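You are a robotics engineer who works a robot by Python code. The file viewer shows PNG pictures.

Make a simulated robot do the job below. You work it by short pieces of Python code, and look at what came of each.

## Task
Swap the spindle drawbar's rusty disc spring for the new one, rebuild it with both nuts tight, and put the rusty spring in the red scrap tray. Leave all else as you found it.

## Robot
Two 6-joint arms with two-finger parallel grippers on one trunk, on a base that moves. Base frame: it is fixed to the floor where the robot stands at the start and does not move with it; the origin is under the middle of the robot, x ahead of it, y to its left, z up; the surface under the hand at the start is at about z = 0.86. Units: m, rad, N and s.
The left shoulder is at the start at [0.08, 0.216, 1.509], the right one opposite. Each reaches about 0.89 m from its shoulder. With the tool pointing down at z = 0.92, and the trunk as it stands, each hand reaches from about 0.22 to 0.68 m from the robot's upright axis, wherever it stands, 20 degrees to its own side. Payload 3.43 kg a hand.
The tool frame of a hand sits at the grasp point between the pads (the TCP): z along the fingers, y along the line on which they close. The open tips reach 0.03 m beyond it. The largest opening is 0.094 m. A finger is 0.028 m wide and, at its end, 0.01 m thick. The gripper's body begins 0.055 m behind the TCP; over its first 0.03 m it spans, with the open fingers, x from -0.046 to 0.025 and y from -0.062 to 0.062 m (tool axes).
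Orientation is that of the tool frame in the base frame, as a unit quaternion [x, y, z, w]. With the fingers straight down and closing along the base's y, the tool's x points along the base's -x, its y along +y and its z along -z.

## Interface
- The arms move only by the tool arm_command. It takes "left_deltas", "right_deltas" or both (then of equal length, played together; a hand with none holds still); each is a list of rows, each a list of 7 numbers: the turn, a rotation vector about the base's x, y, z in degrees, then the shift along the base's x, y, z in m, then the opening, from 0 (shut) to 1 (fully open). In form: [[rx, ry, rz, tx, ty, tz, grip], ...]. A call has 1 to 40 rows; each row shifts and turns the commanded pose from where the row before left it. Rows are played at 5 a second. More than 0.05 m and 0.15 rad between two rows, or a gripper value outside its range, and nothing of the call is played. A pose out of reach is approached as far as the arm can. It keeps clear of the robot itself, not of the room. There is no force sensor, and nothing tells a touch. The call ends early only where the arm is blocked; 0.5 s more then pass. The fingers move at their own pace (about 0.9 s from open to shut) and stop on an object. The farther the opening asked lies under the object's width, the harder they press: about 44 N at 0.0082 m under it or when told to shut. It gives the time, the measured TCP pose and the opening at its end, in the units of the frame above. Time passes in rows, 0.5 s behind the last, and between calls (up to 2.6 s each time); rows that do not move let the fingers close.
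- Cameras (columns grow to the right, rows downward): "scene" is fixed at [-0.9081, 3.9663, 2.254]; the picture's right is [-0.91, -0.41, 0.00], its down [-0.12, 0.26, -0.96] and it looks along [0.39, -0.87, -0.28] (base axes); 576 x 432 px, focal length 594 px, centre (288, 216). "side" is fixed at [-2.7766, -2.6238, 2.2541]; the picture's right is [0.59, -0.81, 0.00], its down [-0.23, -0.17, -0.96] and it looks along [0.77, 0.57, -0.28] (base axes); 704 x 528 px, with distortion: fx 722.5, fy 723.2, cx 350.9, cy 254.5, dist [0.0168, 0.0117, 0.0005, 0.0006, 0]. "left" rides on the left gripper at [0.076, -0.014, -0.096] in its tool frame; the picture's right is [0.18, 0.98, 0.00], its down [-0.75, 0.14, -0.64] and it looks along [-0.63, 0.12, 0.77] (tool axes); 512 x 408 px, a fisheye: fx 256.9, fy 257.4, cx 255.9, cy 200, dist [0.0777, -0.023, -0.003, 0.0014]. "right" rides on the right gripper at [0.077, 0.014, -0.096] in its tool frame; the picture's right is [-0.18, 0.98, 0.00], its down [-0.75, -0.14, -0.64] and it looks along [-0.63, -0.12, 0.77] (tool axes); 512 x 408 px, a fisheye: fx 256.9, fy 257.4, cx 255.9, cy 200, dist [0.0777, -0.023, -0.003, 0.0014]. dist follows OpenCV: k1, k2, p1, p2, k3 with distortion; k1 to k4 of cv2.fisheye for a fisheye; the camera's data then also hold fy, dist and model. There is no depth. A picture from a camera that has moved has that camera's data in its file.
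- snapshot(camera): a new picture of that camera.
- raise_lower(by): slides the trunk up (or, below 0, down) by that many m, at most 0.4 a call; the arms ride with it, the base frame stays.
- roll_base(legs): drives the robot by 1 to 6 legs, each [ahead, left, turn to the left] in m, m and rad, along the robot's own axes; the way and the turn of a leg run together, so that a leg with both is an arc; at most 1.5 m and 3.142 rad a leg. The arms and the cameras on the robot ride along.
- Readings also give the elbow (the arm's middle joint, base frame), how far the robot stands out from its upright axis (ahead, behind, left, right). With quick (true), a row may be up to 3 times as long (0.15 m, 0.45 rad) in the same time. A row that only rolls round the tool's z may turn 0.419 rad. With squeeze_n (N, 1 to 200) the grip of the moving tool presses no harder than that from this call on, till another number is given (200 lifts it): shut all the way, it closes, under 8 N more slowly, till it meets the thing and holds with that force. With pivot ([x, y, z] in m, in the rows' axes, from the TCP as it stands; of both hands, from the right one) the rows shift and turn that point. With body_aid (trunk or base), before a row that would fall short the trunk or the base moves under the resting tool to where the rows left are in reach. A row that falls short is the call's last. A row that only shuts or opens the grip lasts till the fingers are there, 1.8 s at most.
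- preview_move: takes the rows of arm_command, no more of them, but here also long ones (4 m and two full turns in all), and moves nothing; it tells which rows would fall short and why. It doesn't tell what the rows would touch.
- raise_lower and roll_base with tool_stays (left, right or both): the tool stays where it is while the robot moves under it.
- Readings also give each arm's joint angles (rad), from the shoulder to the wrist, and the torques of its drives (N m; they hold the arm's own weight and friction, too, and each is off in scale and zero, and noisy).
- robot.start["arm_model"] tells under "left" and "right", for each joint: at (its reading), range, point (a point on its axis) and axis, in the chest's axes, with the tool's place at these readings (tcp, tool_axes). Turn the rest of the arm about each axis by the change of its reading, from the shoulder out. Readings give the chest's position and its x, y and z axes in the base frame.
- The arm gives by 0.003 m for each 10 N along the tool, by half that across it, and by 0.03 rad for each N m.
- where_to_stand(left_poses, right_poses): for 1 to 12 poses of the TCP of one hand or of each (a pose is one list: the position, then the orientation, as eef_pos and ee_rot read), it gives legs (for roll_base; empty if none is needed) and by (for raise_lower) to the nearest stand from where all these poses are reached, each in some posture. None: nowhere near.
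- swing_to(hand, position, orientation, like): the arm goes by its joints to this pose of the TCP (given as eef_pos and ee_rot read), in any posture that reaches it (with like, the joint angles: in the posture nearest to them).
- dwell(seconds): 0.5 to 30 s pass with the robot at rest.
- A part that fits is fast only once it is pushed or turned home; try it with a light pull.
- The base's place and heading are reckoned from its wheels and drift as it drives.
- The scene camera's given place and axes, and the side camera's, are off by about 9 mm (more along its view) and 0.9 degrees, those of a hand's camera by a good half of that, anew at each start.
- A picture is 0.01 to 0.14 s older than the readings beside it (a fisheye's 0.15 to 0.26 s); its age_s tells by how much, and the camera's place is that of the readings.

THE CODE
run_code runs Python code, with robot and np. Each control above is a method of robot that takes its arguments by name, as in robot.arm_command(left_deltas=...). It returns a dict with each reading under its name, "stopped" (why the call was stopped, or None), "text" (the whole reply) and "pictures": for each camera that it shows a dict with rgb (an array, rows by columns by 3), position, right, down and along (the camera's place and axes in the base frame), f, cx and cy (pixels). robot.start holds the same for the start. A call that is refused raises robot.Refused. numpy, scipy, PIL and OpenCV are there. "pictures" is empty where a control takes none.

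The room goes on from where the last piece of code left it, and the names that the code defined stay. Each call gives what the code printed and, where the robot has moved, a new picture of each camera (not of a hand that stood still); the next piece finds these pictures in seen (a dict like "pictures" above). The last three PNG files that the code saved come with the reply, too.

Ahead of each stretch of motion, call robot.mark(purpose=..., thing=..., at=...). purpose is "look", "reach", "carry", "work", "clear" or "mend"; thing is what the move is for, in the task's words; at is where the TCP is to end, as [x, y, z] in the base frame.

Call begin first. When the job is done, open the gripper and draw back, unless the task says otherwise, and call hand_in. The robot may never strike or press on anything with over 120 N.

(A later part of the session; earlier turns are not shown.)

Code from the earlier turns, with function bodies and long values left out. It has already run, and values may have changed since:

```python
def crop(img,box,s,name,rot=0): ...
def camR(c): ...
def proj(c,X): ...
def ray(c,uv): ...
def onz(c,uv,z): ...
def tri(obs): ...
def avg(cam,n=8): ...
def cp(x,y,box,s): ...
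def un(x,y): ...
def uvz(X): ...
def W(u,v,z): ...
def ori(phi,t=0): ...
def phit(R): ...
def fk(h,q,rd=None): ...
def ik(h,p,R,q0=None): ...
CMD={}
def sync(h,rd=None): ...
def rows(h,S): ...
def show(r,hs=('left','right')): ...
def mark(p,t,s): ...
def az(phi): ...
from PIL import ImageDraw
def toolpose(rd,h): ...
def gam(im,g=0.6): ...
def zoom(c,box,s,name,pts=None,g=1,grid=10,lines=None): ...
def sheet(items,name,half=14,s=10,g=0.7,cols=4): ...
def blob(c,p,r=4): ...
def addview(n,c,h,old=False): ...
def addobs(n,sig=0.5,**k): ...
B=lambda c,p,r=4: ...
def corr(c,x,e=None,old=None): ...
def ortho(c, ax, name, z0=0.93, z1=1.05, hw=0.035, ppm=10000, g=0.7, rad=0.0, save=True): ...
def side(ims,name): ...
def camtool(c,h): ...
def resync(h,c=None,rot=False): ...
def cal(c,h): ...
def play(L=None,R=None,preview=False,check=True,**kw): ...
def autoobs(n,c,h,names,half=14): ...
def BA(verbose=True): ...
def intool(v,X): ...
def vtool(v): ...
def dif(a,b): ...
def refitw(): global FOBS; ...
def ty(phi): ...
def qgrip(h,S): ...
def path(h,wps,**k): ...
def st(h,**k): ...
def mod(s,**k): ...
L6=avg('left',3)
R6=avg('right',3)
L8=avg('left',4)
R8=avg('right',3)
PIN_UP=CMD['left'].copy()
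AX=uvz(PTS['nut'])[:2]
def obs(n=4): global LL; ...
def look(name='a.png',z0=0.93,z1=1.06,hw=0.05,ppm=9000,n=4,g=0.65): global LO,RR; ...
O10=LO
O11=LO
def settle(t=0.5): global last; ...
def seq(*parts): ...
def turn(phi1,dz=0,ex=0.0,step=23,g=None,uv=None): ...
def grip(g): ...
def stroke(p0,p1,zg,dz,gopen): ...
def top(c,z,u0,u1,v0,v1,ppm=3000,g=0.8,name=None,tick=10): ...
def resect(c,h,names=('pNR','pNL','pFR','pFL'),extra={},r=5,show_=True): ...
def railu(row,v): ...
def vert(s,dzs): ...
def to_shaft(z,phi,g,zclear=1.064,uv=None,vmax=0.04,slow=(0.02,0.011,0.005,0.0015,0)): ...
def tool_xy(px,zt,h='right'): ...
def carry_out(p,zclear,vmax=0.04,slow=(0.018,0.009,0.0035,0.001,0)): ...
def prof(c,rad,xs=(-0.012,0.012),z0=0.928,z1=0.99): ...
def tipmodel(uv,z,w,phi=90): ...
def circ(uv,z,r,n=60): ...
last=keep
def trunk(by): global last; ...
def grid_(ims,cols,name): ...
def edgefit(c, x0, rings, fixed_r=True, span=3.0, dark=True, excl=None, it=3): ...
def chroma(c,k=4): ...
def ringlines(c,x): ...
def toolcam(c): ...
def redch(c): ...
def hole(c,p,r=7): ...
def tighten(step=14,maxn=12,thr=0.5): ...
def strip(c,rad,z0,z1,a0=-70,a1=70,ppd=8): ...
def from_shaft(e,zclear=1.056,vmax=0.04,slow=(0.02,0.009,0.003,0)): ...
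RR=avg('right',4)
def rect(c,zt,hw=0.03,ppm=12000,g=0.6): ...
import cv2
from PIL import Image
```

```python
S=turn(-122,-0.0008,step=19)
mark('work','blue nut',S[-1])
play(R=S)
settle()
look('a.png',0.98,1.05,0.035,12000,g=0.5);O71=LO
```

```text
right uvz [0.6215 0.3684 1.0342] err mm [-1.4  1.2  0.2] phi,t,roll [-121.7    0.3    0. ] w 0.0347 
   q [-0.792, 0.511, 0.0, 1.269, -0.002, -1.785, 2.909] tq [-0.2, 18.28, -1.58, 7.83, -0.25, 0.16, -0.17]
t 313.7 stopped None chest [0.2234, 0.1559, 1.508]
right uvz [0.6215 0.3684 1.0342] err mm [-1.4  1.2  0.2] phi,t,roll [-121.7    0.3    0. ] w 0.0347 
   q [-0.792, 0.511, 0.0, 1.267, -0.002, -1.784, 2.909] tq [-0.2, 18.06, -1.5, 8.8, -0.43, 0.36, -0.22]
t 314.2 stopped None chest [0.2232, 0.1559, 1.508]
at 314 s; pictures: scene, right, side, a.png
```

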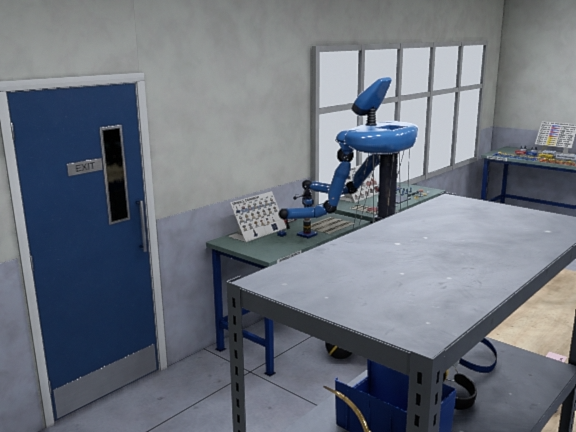

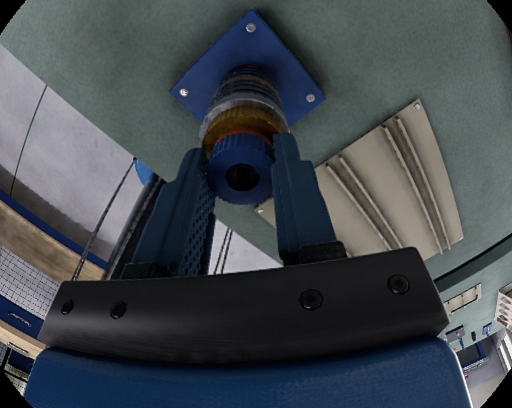

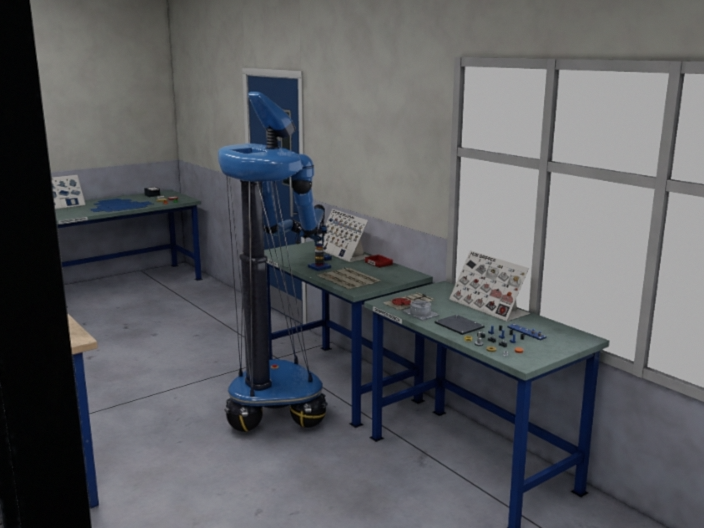

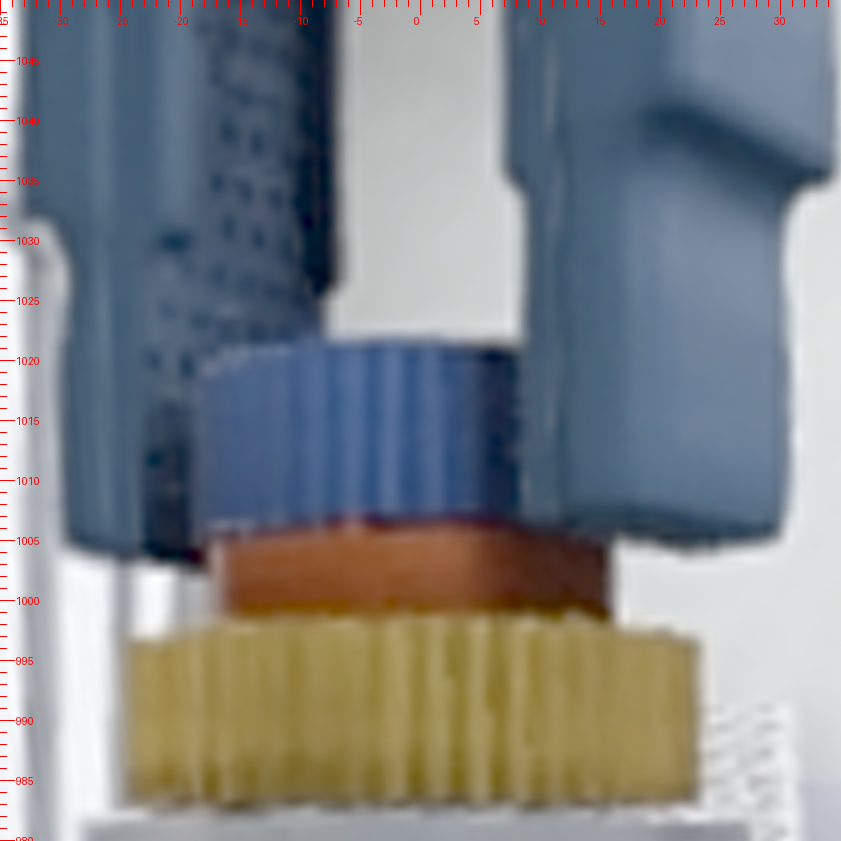

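```python
mark('work','blue nut',st('right',z=1.0337))
play(R=stroke(180,105,1.0340,-0.0003,0.5))
tighten(step=14,maxn=7,thr=0.35)
settle()
look('a.png',0.98,1.05,0.035,12000,g=0.5);O72=LO;print(CMD['right'])
```

```text
right uvz [0.6216 0.3692 1.0341] err mm [-1.3  2.   0.4] phi,t,roll [105.2   0.1   0.2] w 0.0347 
   q [-0.794, 0.513, 0.0, 1.264, 0.0, -1.778, -1.051] tq [0.08, 18.18, -1.38, 7.88, -0.43, 0.01, -0.04]
t 320.0 stopped None chest [0.2233, 0.1559, 1.508]
right uvz [0.6218 0.3692 1.0341] err mm [-1.1  2.   0.5] phi,t,roll [91.1 -0.   0.2] w 0.0347 
   q [-0.794, 0.511, 0.0, 1.267, 0.0, -1.78, -0.806] tq [-0.06, 16.49, -1.39, 8.49, -0.45, -0.27, 0.04]
t 320.8 stopped None chest [0.2239, 0.156, 1.508]
right uvz [0.6221 0.3692 1.0341] err mm [-0.8  2.   0.5] phi,t,roll [77.4  0.1  0.1] w 0.0347 
   q [-0.792, 0.511, 0.0, 1.265, 0.002, -1.778, -0.565] tq [0.25, 15.95, -1.53, 6.66, 0.05, -0.47, 0.08]
t 321.5 stopped None chest [0.2236, 0.1558, 1.5081]
right uvz [0.6222 0.369  1.034 ] err mm [-0.7  1.8  0.5] phi,t,roll [63.5 -0.1  0.2] w 0.0347 
   q [-0.792, 0.51, 0.0, 1.267, 0.002, -1.778, -0.325] tq [0.11, 16.44, -1.5, 7.96, 0.25, -0.39, 0.09]
t 322.2 stopped None chest [0.2239, 0.156, 1.508]
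right uvz [0.6225 0.3694 1.0346] err mm [-0.4  2.2  1.1] phi,t,roll [49.6  0.   0.1] w 0.0347 
   q [-0.791, 0.51, 0.0, 1.269, 0.003, -1.777, -0.082] tq [1.05, 16.73, -1.46, 7.83, -0.42, -0.47, 0.22]
t 322.9 stopped None chest [0.2228, 0.1572, 1.5079]
right uvz [0.6225 0.3694 1.0346] err mm [-0.4  2.2  1.1] phi,t,roll [49.2 -0.1  0.1] w 0.0347 
   q [-0.791, 0.51, 0.0, 1.269, 0.003, -1.777, -0.077] tq [0.73, 16.55, -1.58, 8.0, -0.67, -0.4, 0.04]
t 323.4 stopped None chest [0.2228, 0.1572, 1.5079]
[ 0.6229  0.3672  1.0335 49.      0.      0.    ]
at 323 s; pictures: scene, right, side, a.png
```

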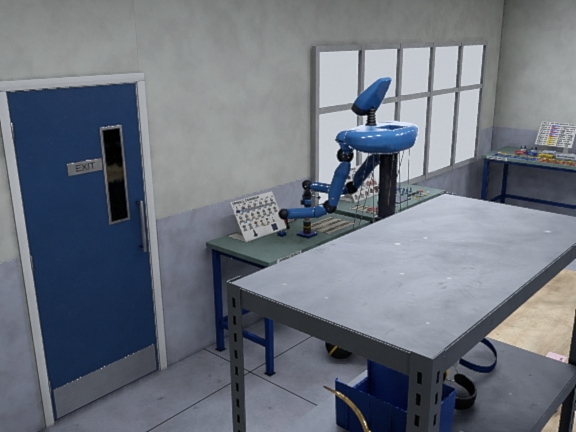

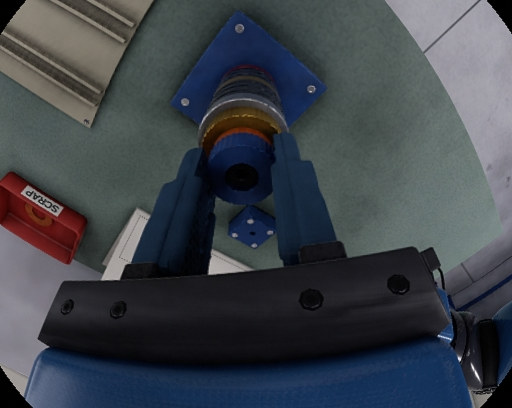

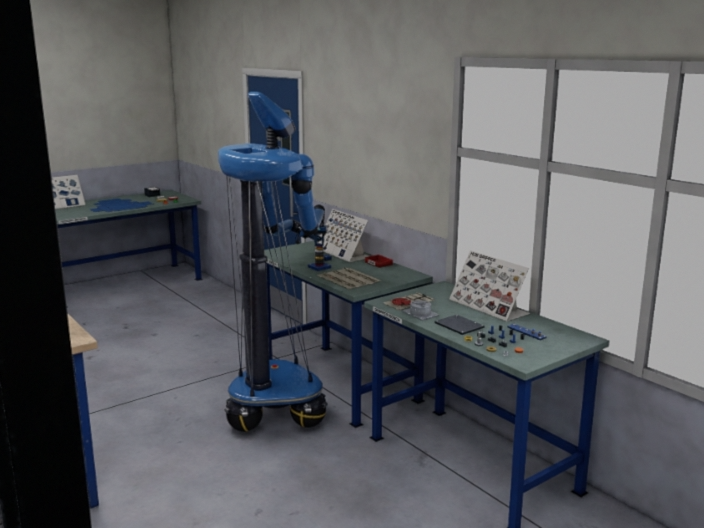

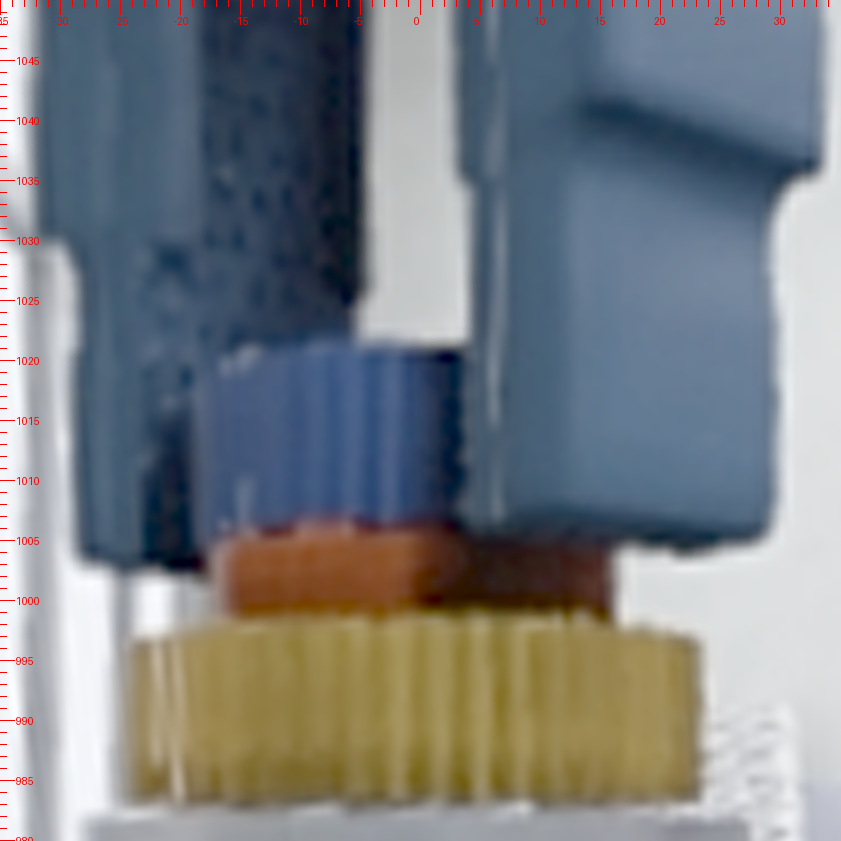

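```python
ims=[strip(O72,0.0178,1.008,1.018)];imy=[strip(O72,0.0235,0.985,0.995)]
RS=[RR]
for k in range(3):
    play(R=[st('right',dphi=-4)])
    o=obs(3);ims.append(strip(o,0.0178,1.008,1.018));imy.append(strip(o,0.0235,0.985,0.995));RS.append(avg('right',3))
Image.fromarray(np.vstack([np.array(i) for i in ims+imy])).save('a.png')
Image.fromarray(np.vstack([cv2.resize((255*(np.clip(r['rgb'][122:165,200:285],0,255)/255.)**0.5).astype(np.uint8),None,fx=8,fy=5,interpolation=cv2.INTER_CUBIC) for r in RS])).save('b.png')
```

```text
right uvz [0.6225 0.3693 1.0346] err mm [-0.4  2.1  1.1] phi,t,roll [45.8  0.   0. ] w 0.0347 
   q [-0.792, 0.51, 0.0, 1.269, 0.002, -1.777, -0.014] tq [0.16, 16.53, -1.46, 7.81, -0.36, -0.37, 0.23]
t 323.9 stopped None chest [0.2241, 0.1564, 1.5084]
right uvz [0.6225 0.3693 1.0346] err mm [-0.4  2.1  1.1] phi,t,roll [42.1  0.   0.1] w 0.0347 
   q [-0.792, 0.51, 0.0, 1.269, 0.002, -1.777, 0.051] tq [-0.21, 16.65, -1.37, 8.1, -0.09, -0.37, 0.24]
t 324.3 stopped None chest [0.224, 0.1565, 1.5084]
right uvz [0.6225 0.3692 1.0346] err mm [-0.4  2.   1.1] phi,t,roll [38.1  0.1  0.1] w 0.0347 
   q [-0.792, 0.51, 0.0, 1.269, 0.002, -1.775, 0.119] tq [-0.26, 15.86, -1.44, 6.96, -0.05, -0.37, 0.27]
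t 324.8 stopped None chest [0.2236, 0.1564, 1.5085]
at 325 s; pictures: scene, right, side, a.png, b.png
```

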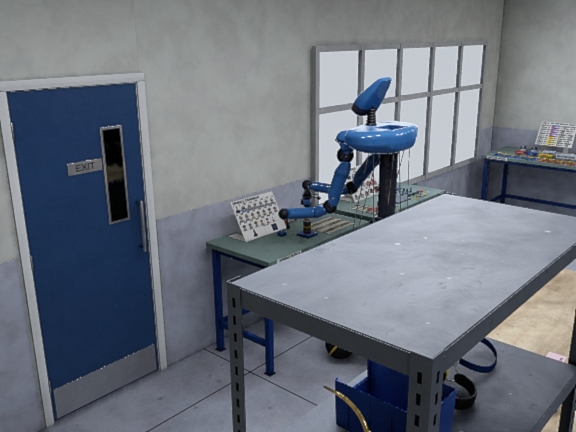

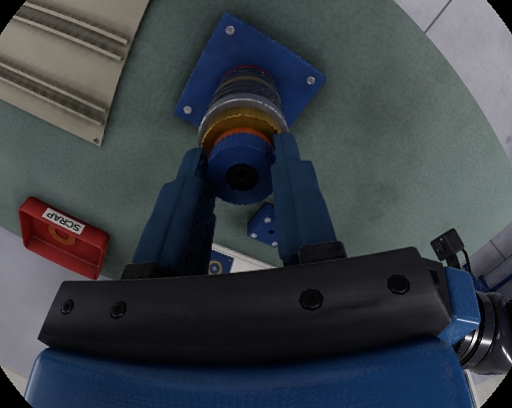

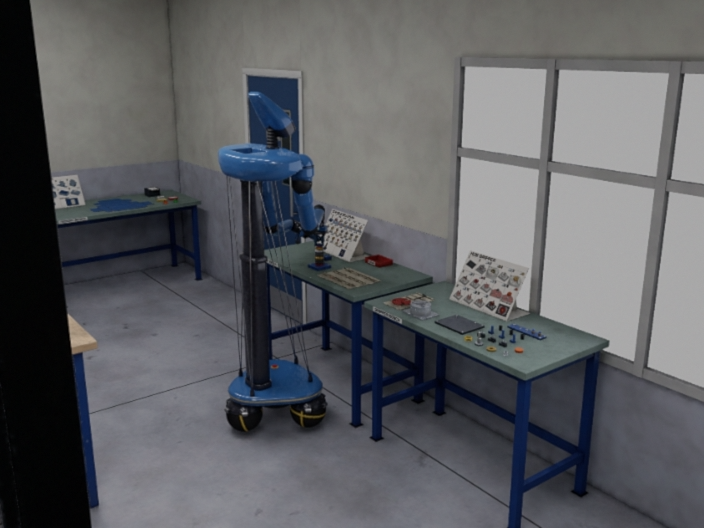

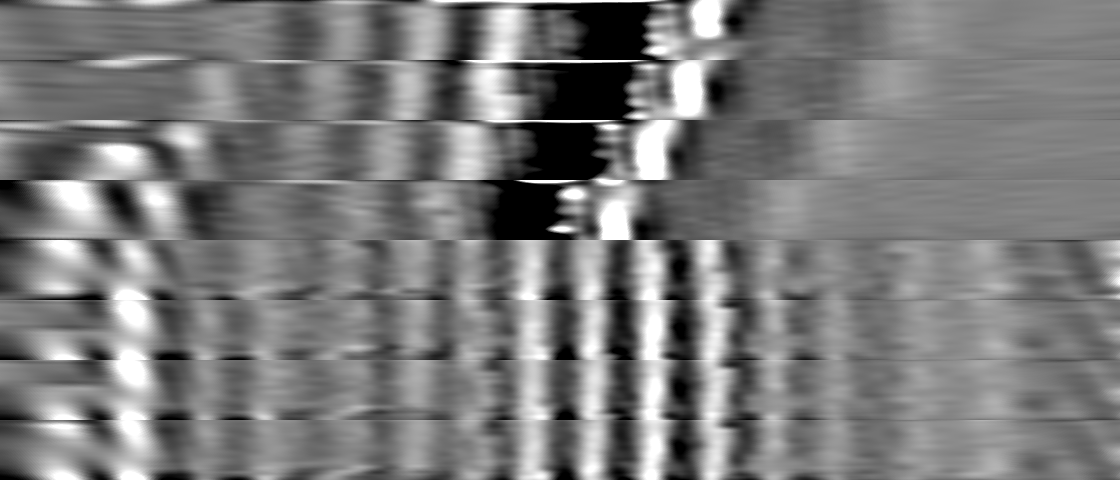

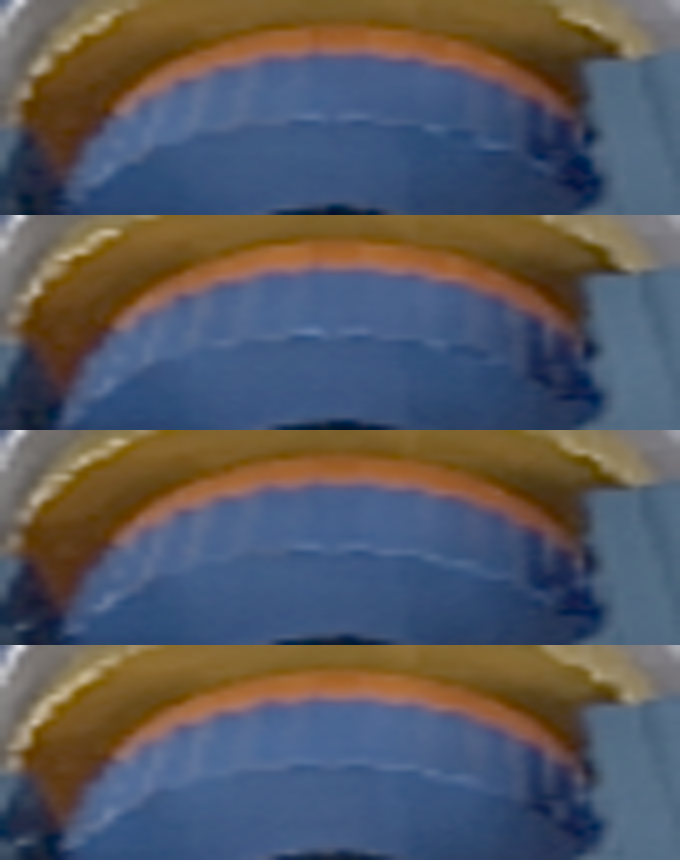

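```python
RS=[RS[-1]];TQ=[]
for k in range(4):
    play(R=[st('right',dphi=-7),st('right',dphi=-14,dz=-0.00005)])
    RS.append(avg('right',3));t7=last['right_joint torques'][6]+0.2;TQ.append(t7)
    if t7>0.7 or last['stopped']: break
print(np.round(TQ,2),CMD['right'])
Image.fromarray(np.vstack([cv2.resize((255*(np.clip(r['rgb'][122:165,200:285],0,255)/255.)**0.5).astype(np.uint8),None,fx=8,fy=5,interpolation=cv2.INTER_CUBIC) for r in RS])).save('b.png')
look('a.png',0.98,1.05,0.035,12000,g=0.5);O73=LO
```

```text
right uvz [0.6222 0.3689 1.0345] err mm [-0.7  1.7  1.1] phi,t,roll [23.9  0.1  0.1] w 0.0347 
   q [-0.792, 0.506, 0.0, 1.272, 0.0, -1.777, 0.368] tq [-0.11, 15.0, -1.4, 7.28, -0.05, -0.38, 0.34]
t 325.6 stopped None chest [0.2237, 0.1565, 1.5084]
right uvz [0.6218 0.3686 1.0332] err mm [-1.1  1.4 -0.2] phi,t,roll [10.   0.2  0. ] w 0.0348 
   q [-0.792, 0.506, 0.0, 1.274, -0.002, -1.777, 0.609] tq [0.09, 15.36, -1.44, 6.83, -0.1, -0.31, 0.35]
t 326.3 stopped None chest [0.2229, 0.157, 1.5082]
right uvz [0.6214 0.3687 1.0332] err mm [-1.5  1.5 -0.1] phi,t,roll [-3.9  0.2 -0.1] w 0.0348 
   q [-0.794, 0.506, 0.0, 1.272, -0.002, -1.777, 0.855] tq [0.38, 17.94, -1.43, 7.93, -0.14, -0.02, 0.35]
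t 327.0 stopped None chest [0.2226, 0.1569, 1.5082]
right uvz [0.6222 0.3686 1.0332] err mm [-0.7  1.4 -0.1] phi,t,roll [-18.1   0.1   0. ] w 0.0351 
   q [-0.794, 0.51, 0.0, 1.267, -0.002, -1.777, 1.1] tq [-0.03, 17.05, -1.59, 7.42, -0.24, 0.13, 0.26]
t 327.8 stopped None chest [0.2225, 0.1568, 1.5082]
[0.54 0.55 0.55 0.46] [  0.6229   0.3672   1.0333 -19.       0.       0.    ]
at 328 s; pictures: scene, right, side, b.png, a.png
```

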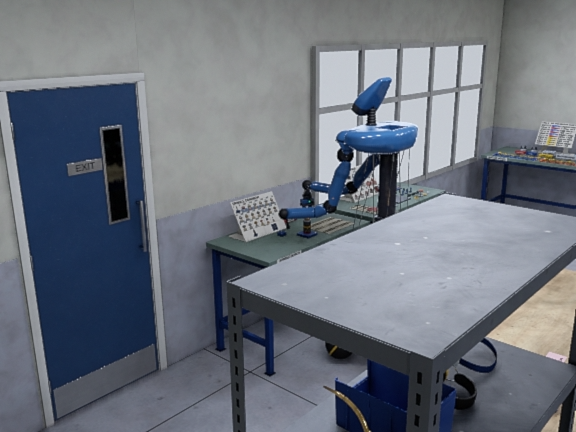

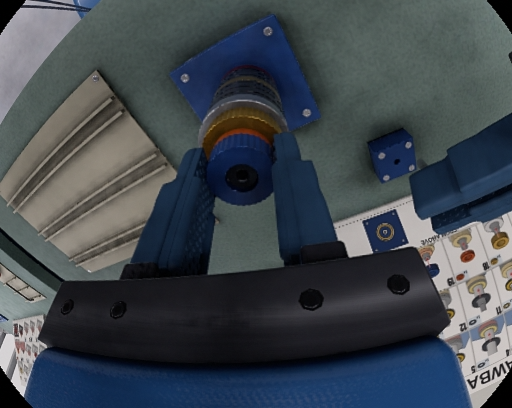

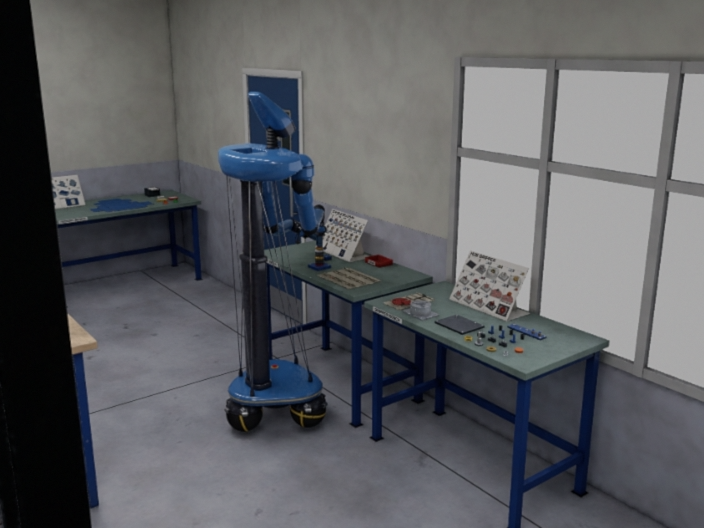

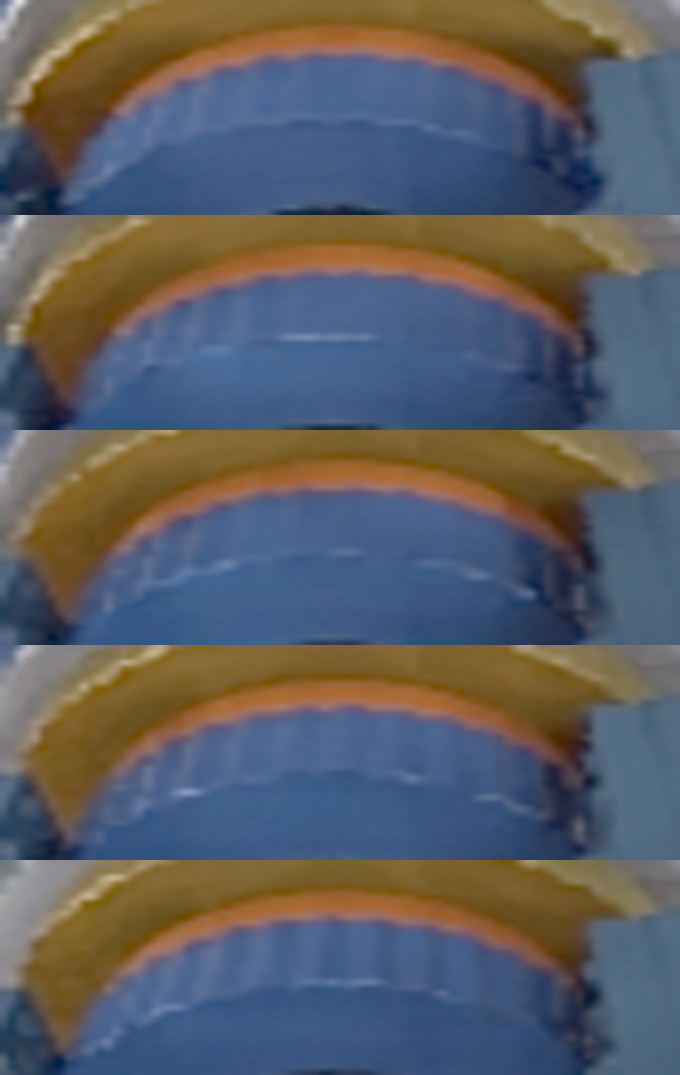

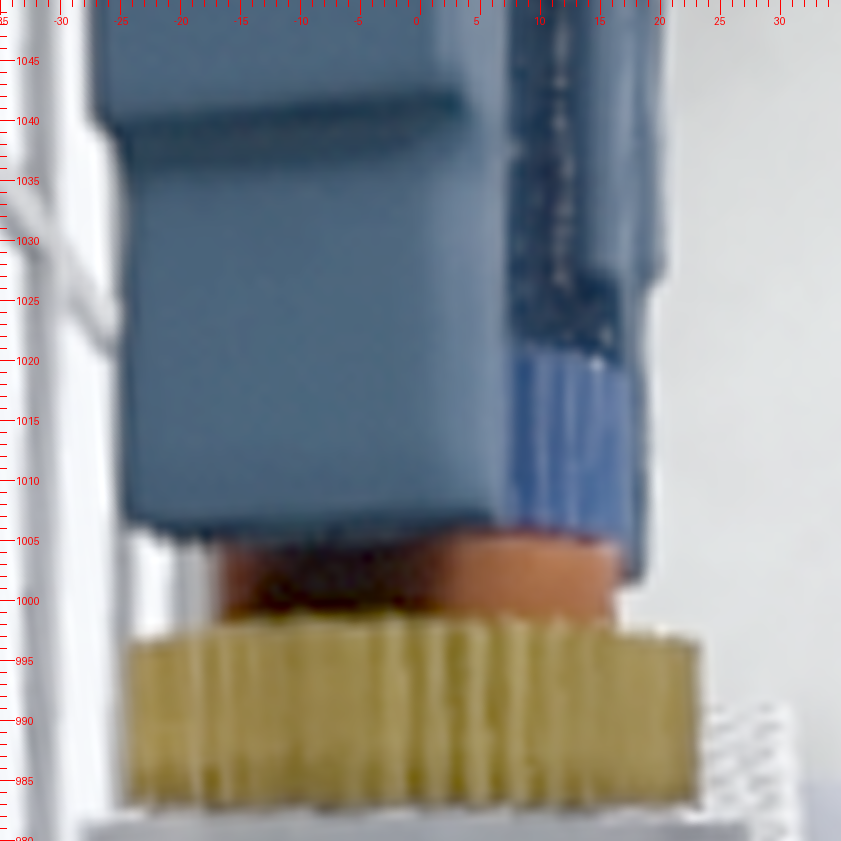

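```python
ims=[strip(O73,0.0178,1.008,1.018,0,80,12)];imy=[strip(O73,0.0235,0.985,0.995,-40,40,12)]
for k in range(3):
    play(R=[st('right',dphi=-4)])
    o=obs(3);ims.append(strip(o,0.0178,1.008,1.018,0,80,12));imy.append(strip(o,0.0235,0.985,0.995,-40,40,12))
Image.fromarray(np.vstack([np.array(i) for i in ims+imy])).save('a.png')
```

```text
right uvz [0.6219 0.3689 1.0336] err mm [-1.   1.7  0.3] phi,t,roll [-22.1   0.1   0. ] w 0.0348 
   q [-0.792, 0.51, 0.0, 1.269, -0.002, -1.778, 1.169] tq [-0.17, 18.1, -1.46, 7.93, 0.02, 0.15, 0.2]
t 328.4 stopped None chest [0.2231, 0.1567, 1.5082]
right uvz [0.6217 0.3691 1.0337] err mm [-1.2  1.9  0.4] phi,t,roll [-26.3   0.1  -0.1] w 0.0349 
   q [-0.792, 0.508, 0.0, 1.271, -0.002, -1.778, 1.244] tq [-0.36, 16.11, -1.52, 6.91, -0.16, -0.28, 0.06]
t 329.3 stopped None chest [0.2231, 0.1571, 1.5083]
right uvz [0.6223 0.369  1.0333] err mm [-0.6  1.8  0. ] phi,t,roll [-30.    0.1   0. ] w 0.0348 
   q [-0.794, 0.508, 0.0, 1.272, -0.002, -1.778, 1.311] tq [1.17, 15.62, -1.48, 6.98, -0.39, -0.42, 0.19]
t 330.0 stopped None chest [0.2229, 0.1573, 1.5082]
at 330 s; pictures: scene, right, side, a.png
```

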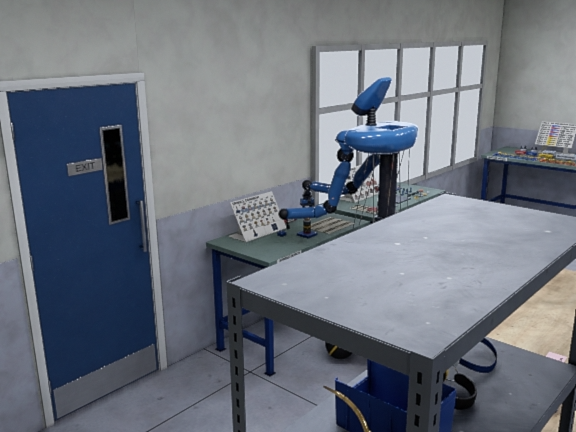

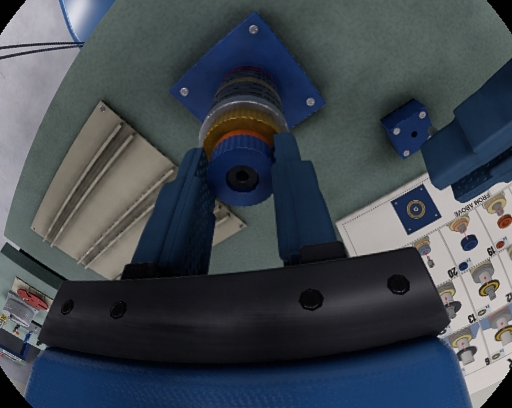

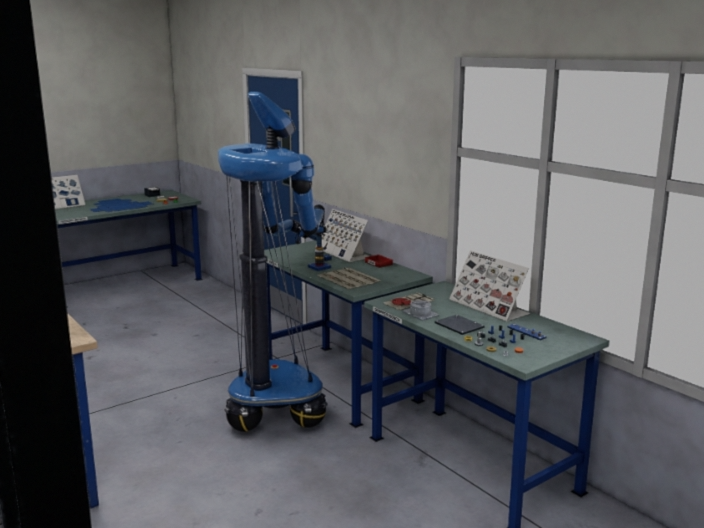

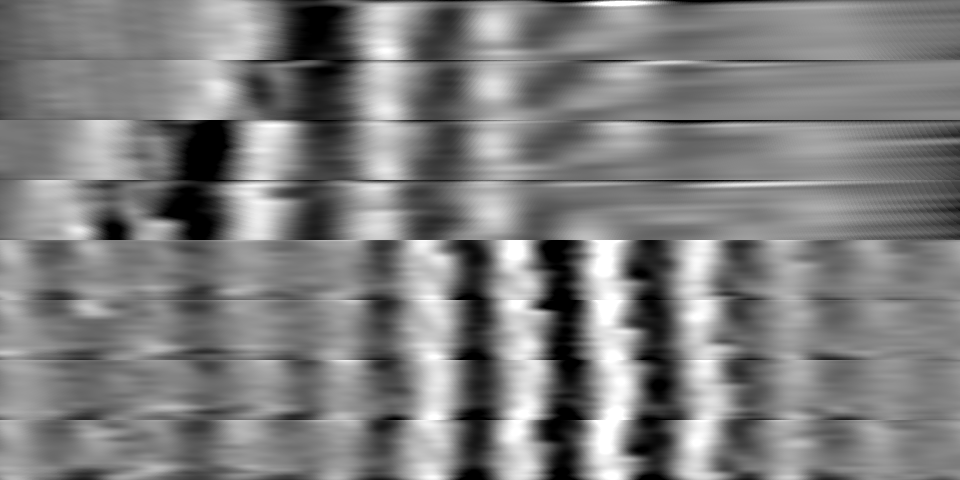

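```python
WAIT=np.array([0.69,0.20,1.07,25,0,0.75])
mark('clear','blue nut',WAIT)
play(R=[grip(0.55)])
s=CMD['right'].copy()
S=path('right',[mod(s,z=1.064,dphi=4),[0.645,0.315,1.074,-12,0,0.55],mod(WAIT,g=0.55)],vmax=0.04)
print(np.round(S,3))
play(R=S)
settle()
look('a.png',0.87,1.04,0.06,6000,g=0.6);O75=LO;R75=RR
side([Image.fromarray(np.clip(c['rgb'],0,255).astype(np.uint8)) for c in (L6,L8)],'b.png')
side([Image.fromarray(np.clip(c['rgb'],0,255).astype(np.uint8)) for c in (R6,R8)],'c.png')
```

```text
right uvz [0.6212 0.3667 1.0338] err mm [-1.7 -0.5  0.5] phi,t,roll [-30.9   0.2  -0.1] w 0.052 
   q [-0.792, 0.508, 0.0, 1.271, -0.002, -1.778, 1.321] tq [-0.32, 17.32, -1.46, 7.28, -0.02, 0.13, -0.22]
t 331.4 stopped None chest [0.2227, 0.1566, 1.5082]
[[  0.623   0.367   1.061 -27.862   0.      0.55 ]
 [  0.626   0.359   1.069 -23.079   0.      0.55 ]
 [  0.638   0.331   1.073 -16.043   0.      0.55 ]
 [  0.65    0.302   1.074  -8.03    0.      0.55 ]
 [  0.661   0.275   1.074   0.274   0.      0.55 ]
 [  0.671   0.25    1.073   8.136   0.      0.55 ]
 [  0.679   0.23    1.072  14.881   0.      0.55 ]
 [  0.685   0.213   1.071  20.355   0.      0.55 ]
 [  0.69    0.2     1.07   25.      0.      0.55 ]]
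right uvz [0.6894 0.2    1.07  ] err mm [-0.6 -0.   0. ] phi,t,roll [25.2  0.   0.1] w 0.052 
   q [-0.443, 0.403, 0.0, 1.555, 0.002, -1.955, -0.003] tq [-0.88, 15.26, -1.51, 7.63, -0.12, -0.06, -0.17]
t 333.6 stopped None chest [0.2229, 0.1565, 1.5082]
right uvz [0.6876 0.2005 1.0688] err mm [-2.4  0.5 -1.2] phi,t,roll [25.  0.  0.] w 0.052 
   q [-0.445, 0.403, 0.0, 1.555, 0.0, -1.957, 0.0] tq [-0.51, 15.35, -1.55, 7.44, -0.03, 0.04, -0.15]
t 334.1 stopped None chest [0.2228, 0.1568, 1.5082]
at 334 s; pictures: scene, right, side, a.png, b.png, c.png
```

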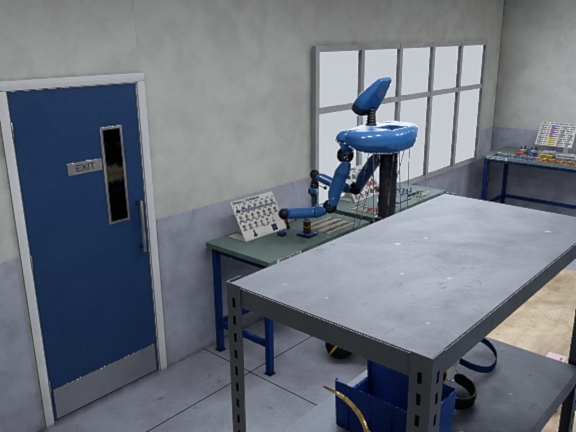

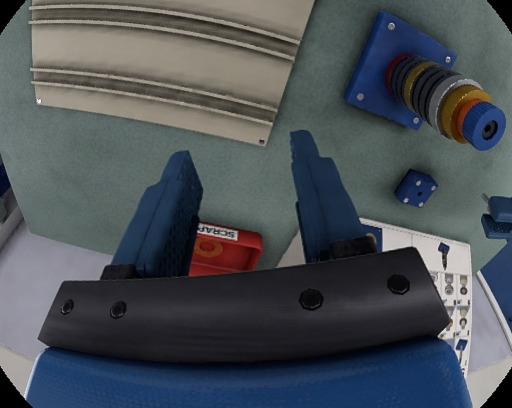

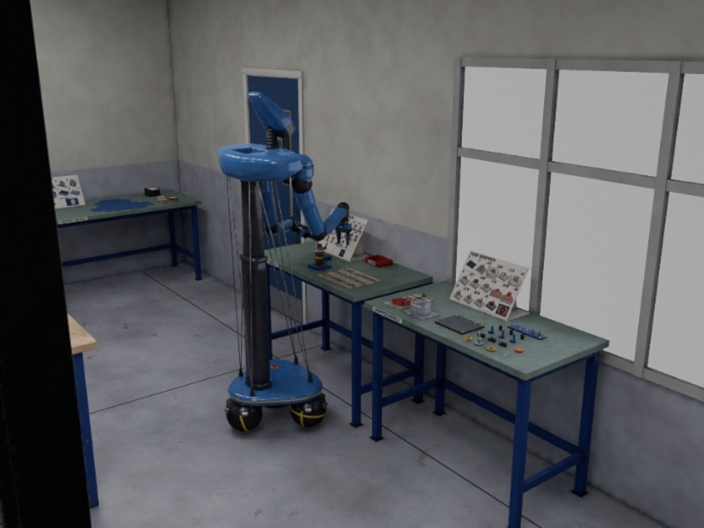

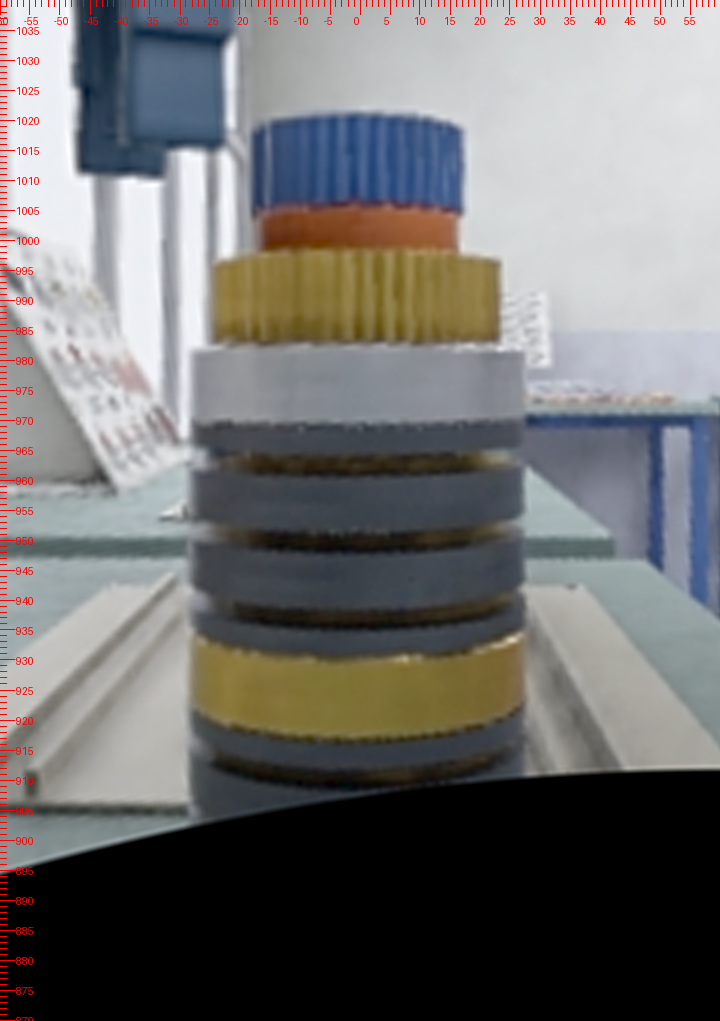

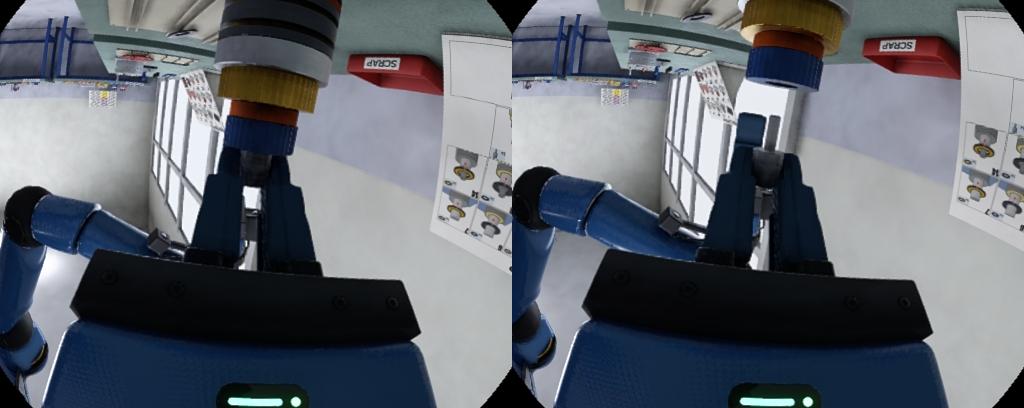

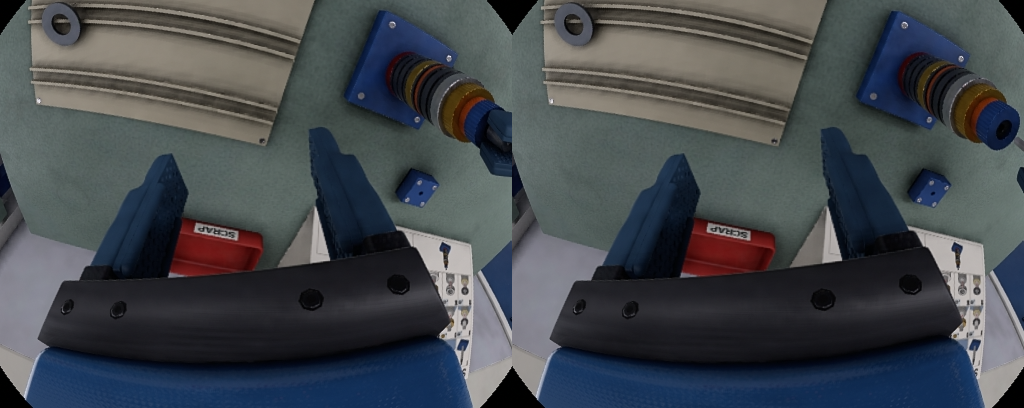

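```python
LH=LL
S=path('left',[[0.645,0.43,1.066,-64,70,0],mod(PIN_UP,dz=-0.006)],vmax=0.03)
S=np.vstack([S,mod(PIN_UP,dz=-0.009)])
print(np.round(S,4))
mark('carry','pin',S[-1])
play(L=S)
settle();show(last,['left'])
LL=avg('left',4);RR=avg('right',4);L76,R76=LL,RR
zoom(L76,(200,20,320,200),5,'a.png',g=0.6)
zoom(L8,(200,20,320,200),5,'b.png',g=0.6)
zoom(R76,(440,80,512,190),8,'c.png',g=0.6)
```

```text
[[  0.6729   0.4709   1.0374 -63.2015  70.       0.    ]
 [  0.6622   0.4561   1.0526 -63.4927  70.       0.    ]
 [  0.6487   0.4358   1.0645 -63.8879  70.       0.    ]
 [  0.6351   0.4135   1.0685 -64.3189  70.       0.    ]
 [  0.6241   0.3936   1.0704 -64.6983  70.       0.    ]
 [  0.6158   0.3778   1.0709 -65.      70.       0.    ]
 [  0.6158   0.3778   1.0679 -65.      70.       0.    ]]
left uvz [0.6165 0.3799 1.0694] err mm [0.7 2.1 1.5] phi,t,roll [-64.8  70.    0.2] w 0.0142 
   q [0.429, -0.129, 0.0, 1.799, 1.223, -1.587, -1.475] tq [-0.16, 7.61, 0.27, 6.08, 1.07, 0.0, 0.0]
t 335.9 stopped None chest [0.2231, 0.1569, 1.5082]
right uvz [0.6874 0.2003 1.0688] err mm [-2.6  0.3 -1.2] phi,t,roll [25.  0.  0.] w 0.052 
   q [-0.443, 0.403, 0.0, 1.555, 0.0, -1.957, 0.0] tq [-0.37, 15.12, -1.45, 7.47, -0.03, 0.04, -0.2]
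t 336.4 stopped None chest [0.2226, 0.1567, 1.5082]
left uvz [0.6164 0.3798 1.0697] err mm [0.5 2.  1.8] phi,t,roll [-64.8  70.    0.2] w 0.0142 
   q [0.431, -0.129, 0.0, 1.799, 1.223, -1.587, -1.475] tq [-0.43, 7.02, 0.33, 5.78, 1.2, 0.08, -0.04]
t 336.4 stopped None chest [0.2226, 0.1567, 1.5082]
at 336 s; pictures: scene, left, side, a.png, b.png, c.png
```

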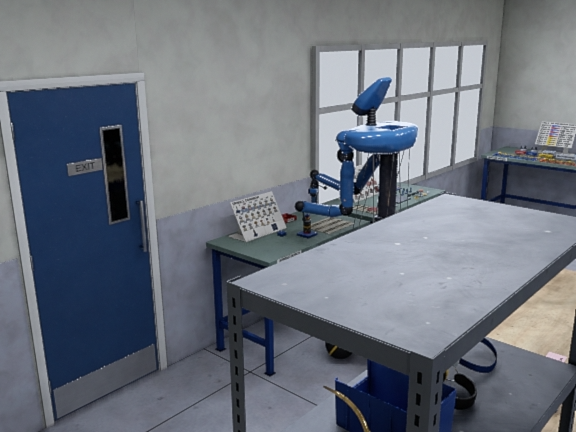

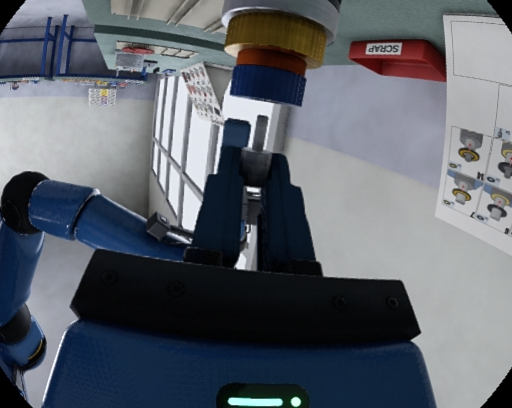

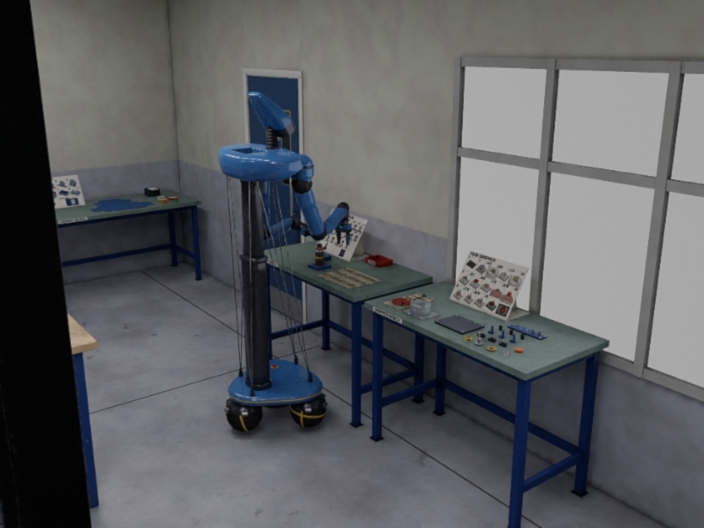

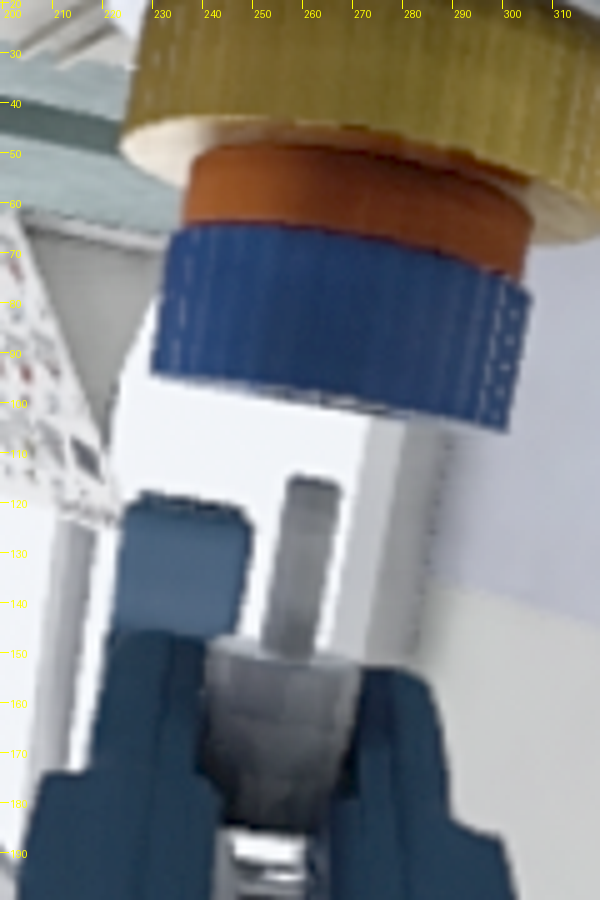

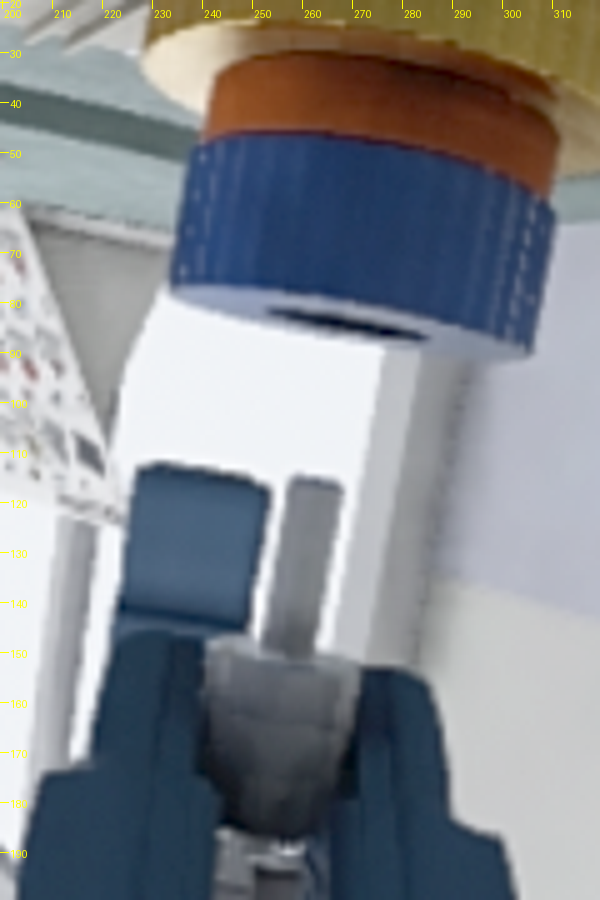

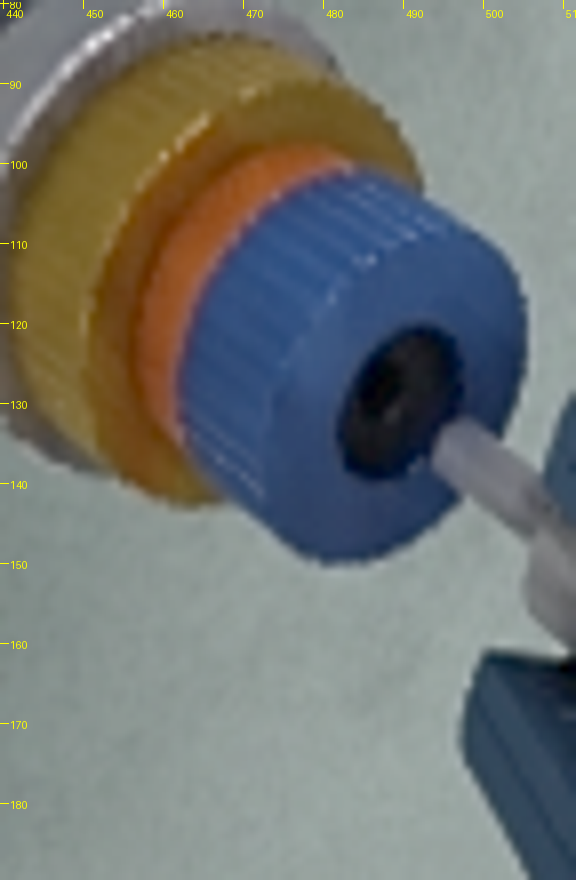

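```python
cl=cal(L76,'left');cr=cal(R76,'right')
print(np.round(uvz(np.array(cl['position'])),4),np.round(uvz(np.array(cr['position'])),4))
ortho(cl,AX,'a.png',1.0,1.055,0.025,16000,0.6)
def plane(c,z,hw=0.022,ppm=18000,g=0.55,c0=AX):
    n=int(2*hw*ppm);xs=(np.arange(n)+.5)/ppm-hw;U_,V_=np.meshgrid(xs,-xs)
    o=W(c0[0],c0[1],z);eu=W(c0[0]+1,c0[1],z)-o;ev=W(c0[0],c0[1]+1,z)-o
    px=proj(c,o+U_.reshape(-1,1)*eu+V_.reshape(-1,1)*ev).reshape(n,n,2).astype(np.float32)
    im=Image.fromarray(cv2.remap(gam(c['rgb'],g),px[...,0],px[...,1],cv2.INTER_CUBIC));dr=ImageDraw.Draw(im)
    for x in range(-int(hw*1000),int(hw*1000)+1):
        xx=(x/1000+hw)*ppm;L_=14 if x%5==0 else 6;dr.line([xx,0,xx,L_],fill='red');dr.line([0,n-xx,L_,n-xx],fill='red')
        if x%5==0: dr.text((xx-6,15),str(x),fill='red');dr.text((16,n-xx-5),str(x),fill='red')
    return im
side([plane(cr,1.0195),plane(cr,1.0275)],'b.png')
```

```text
[0.5553 0.4815 1.0238] [0.6161 0.1881 1.1587]
at 336 s; pictures: a.png, b.png
```

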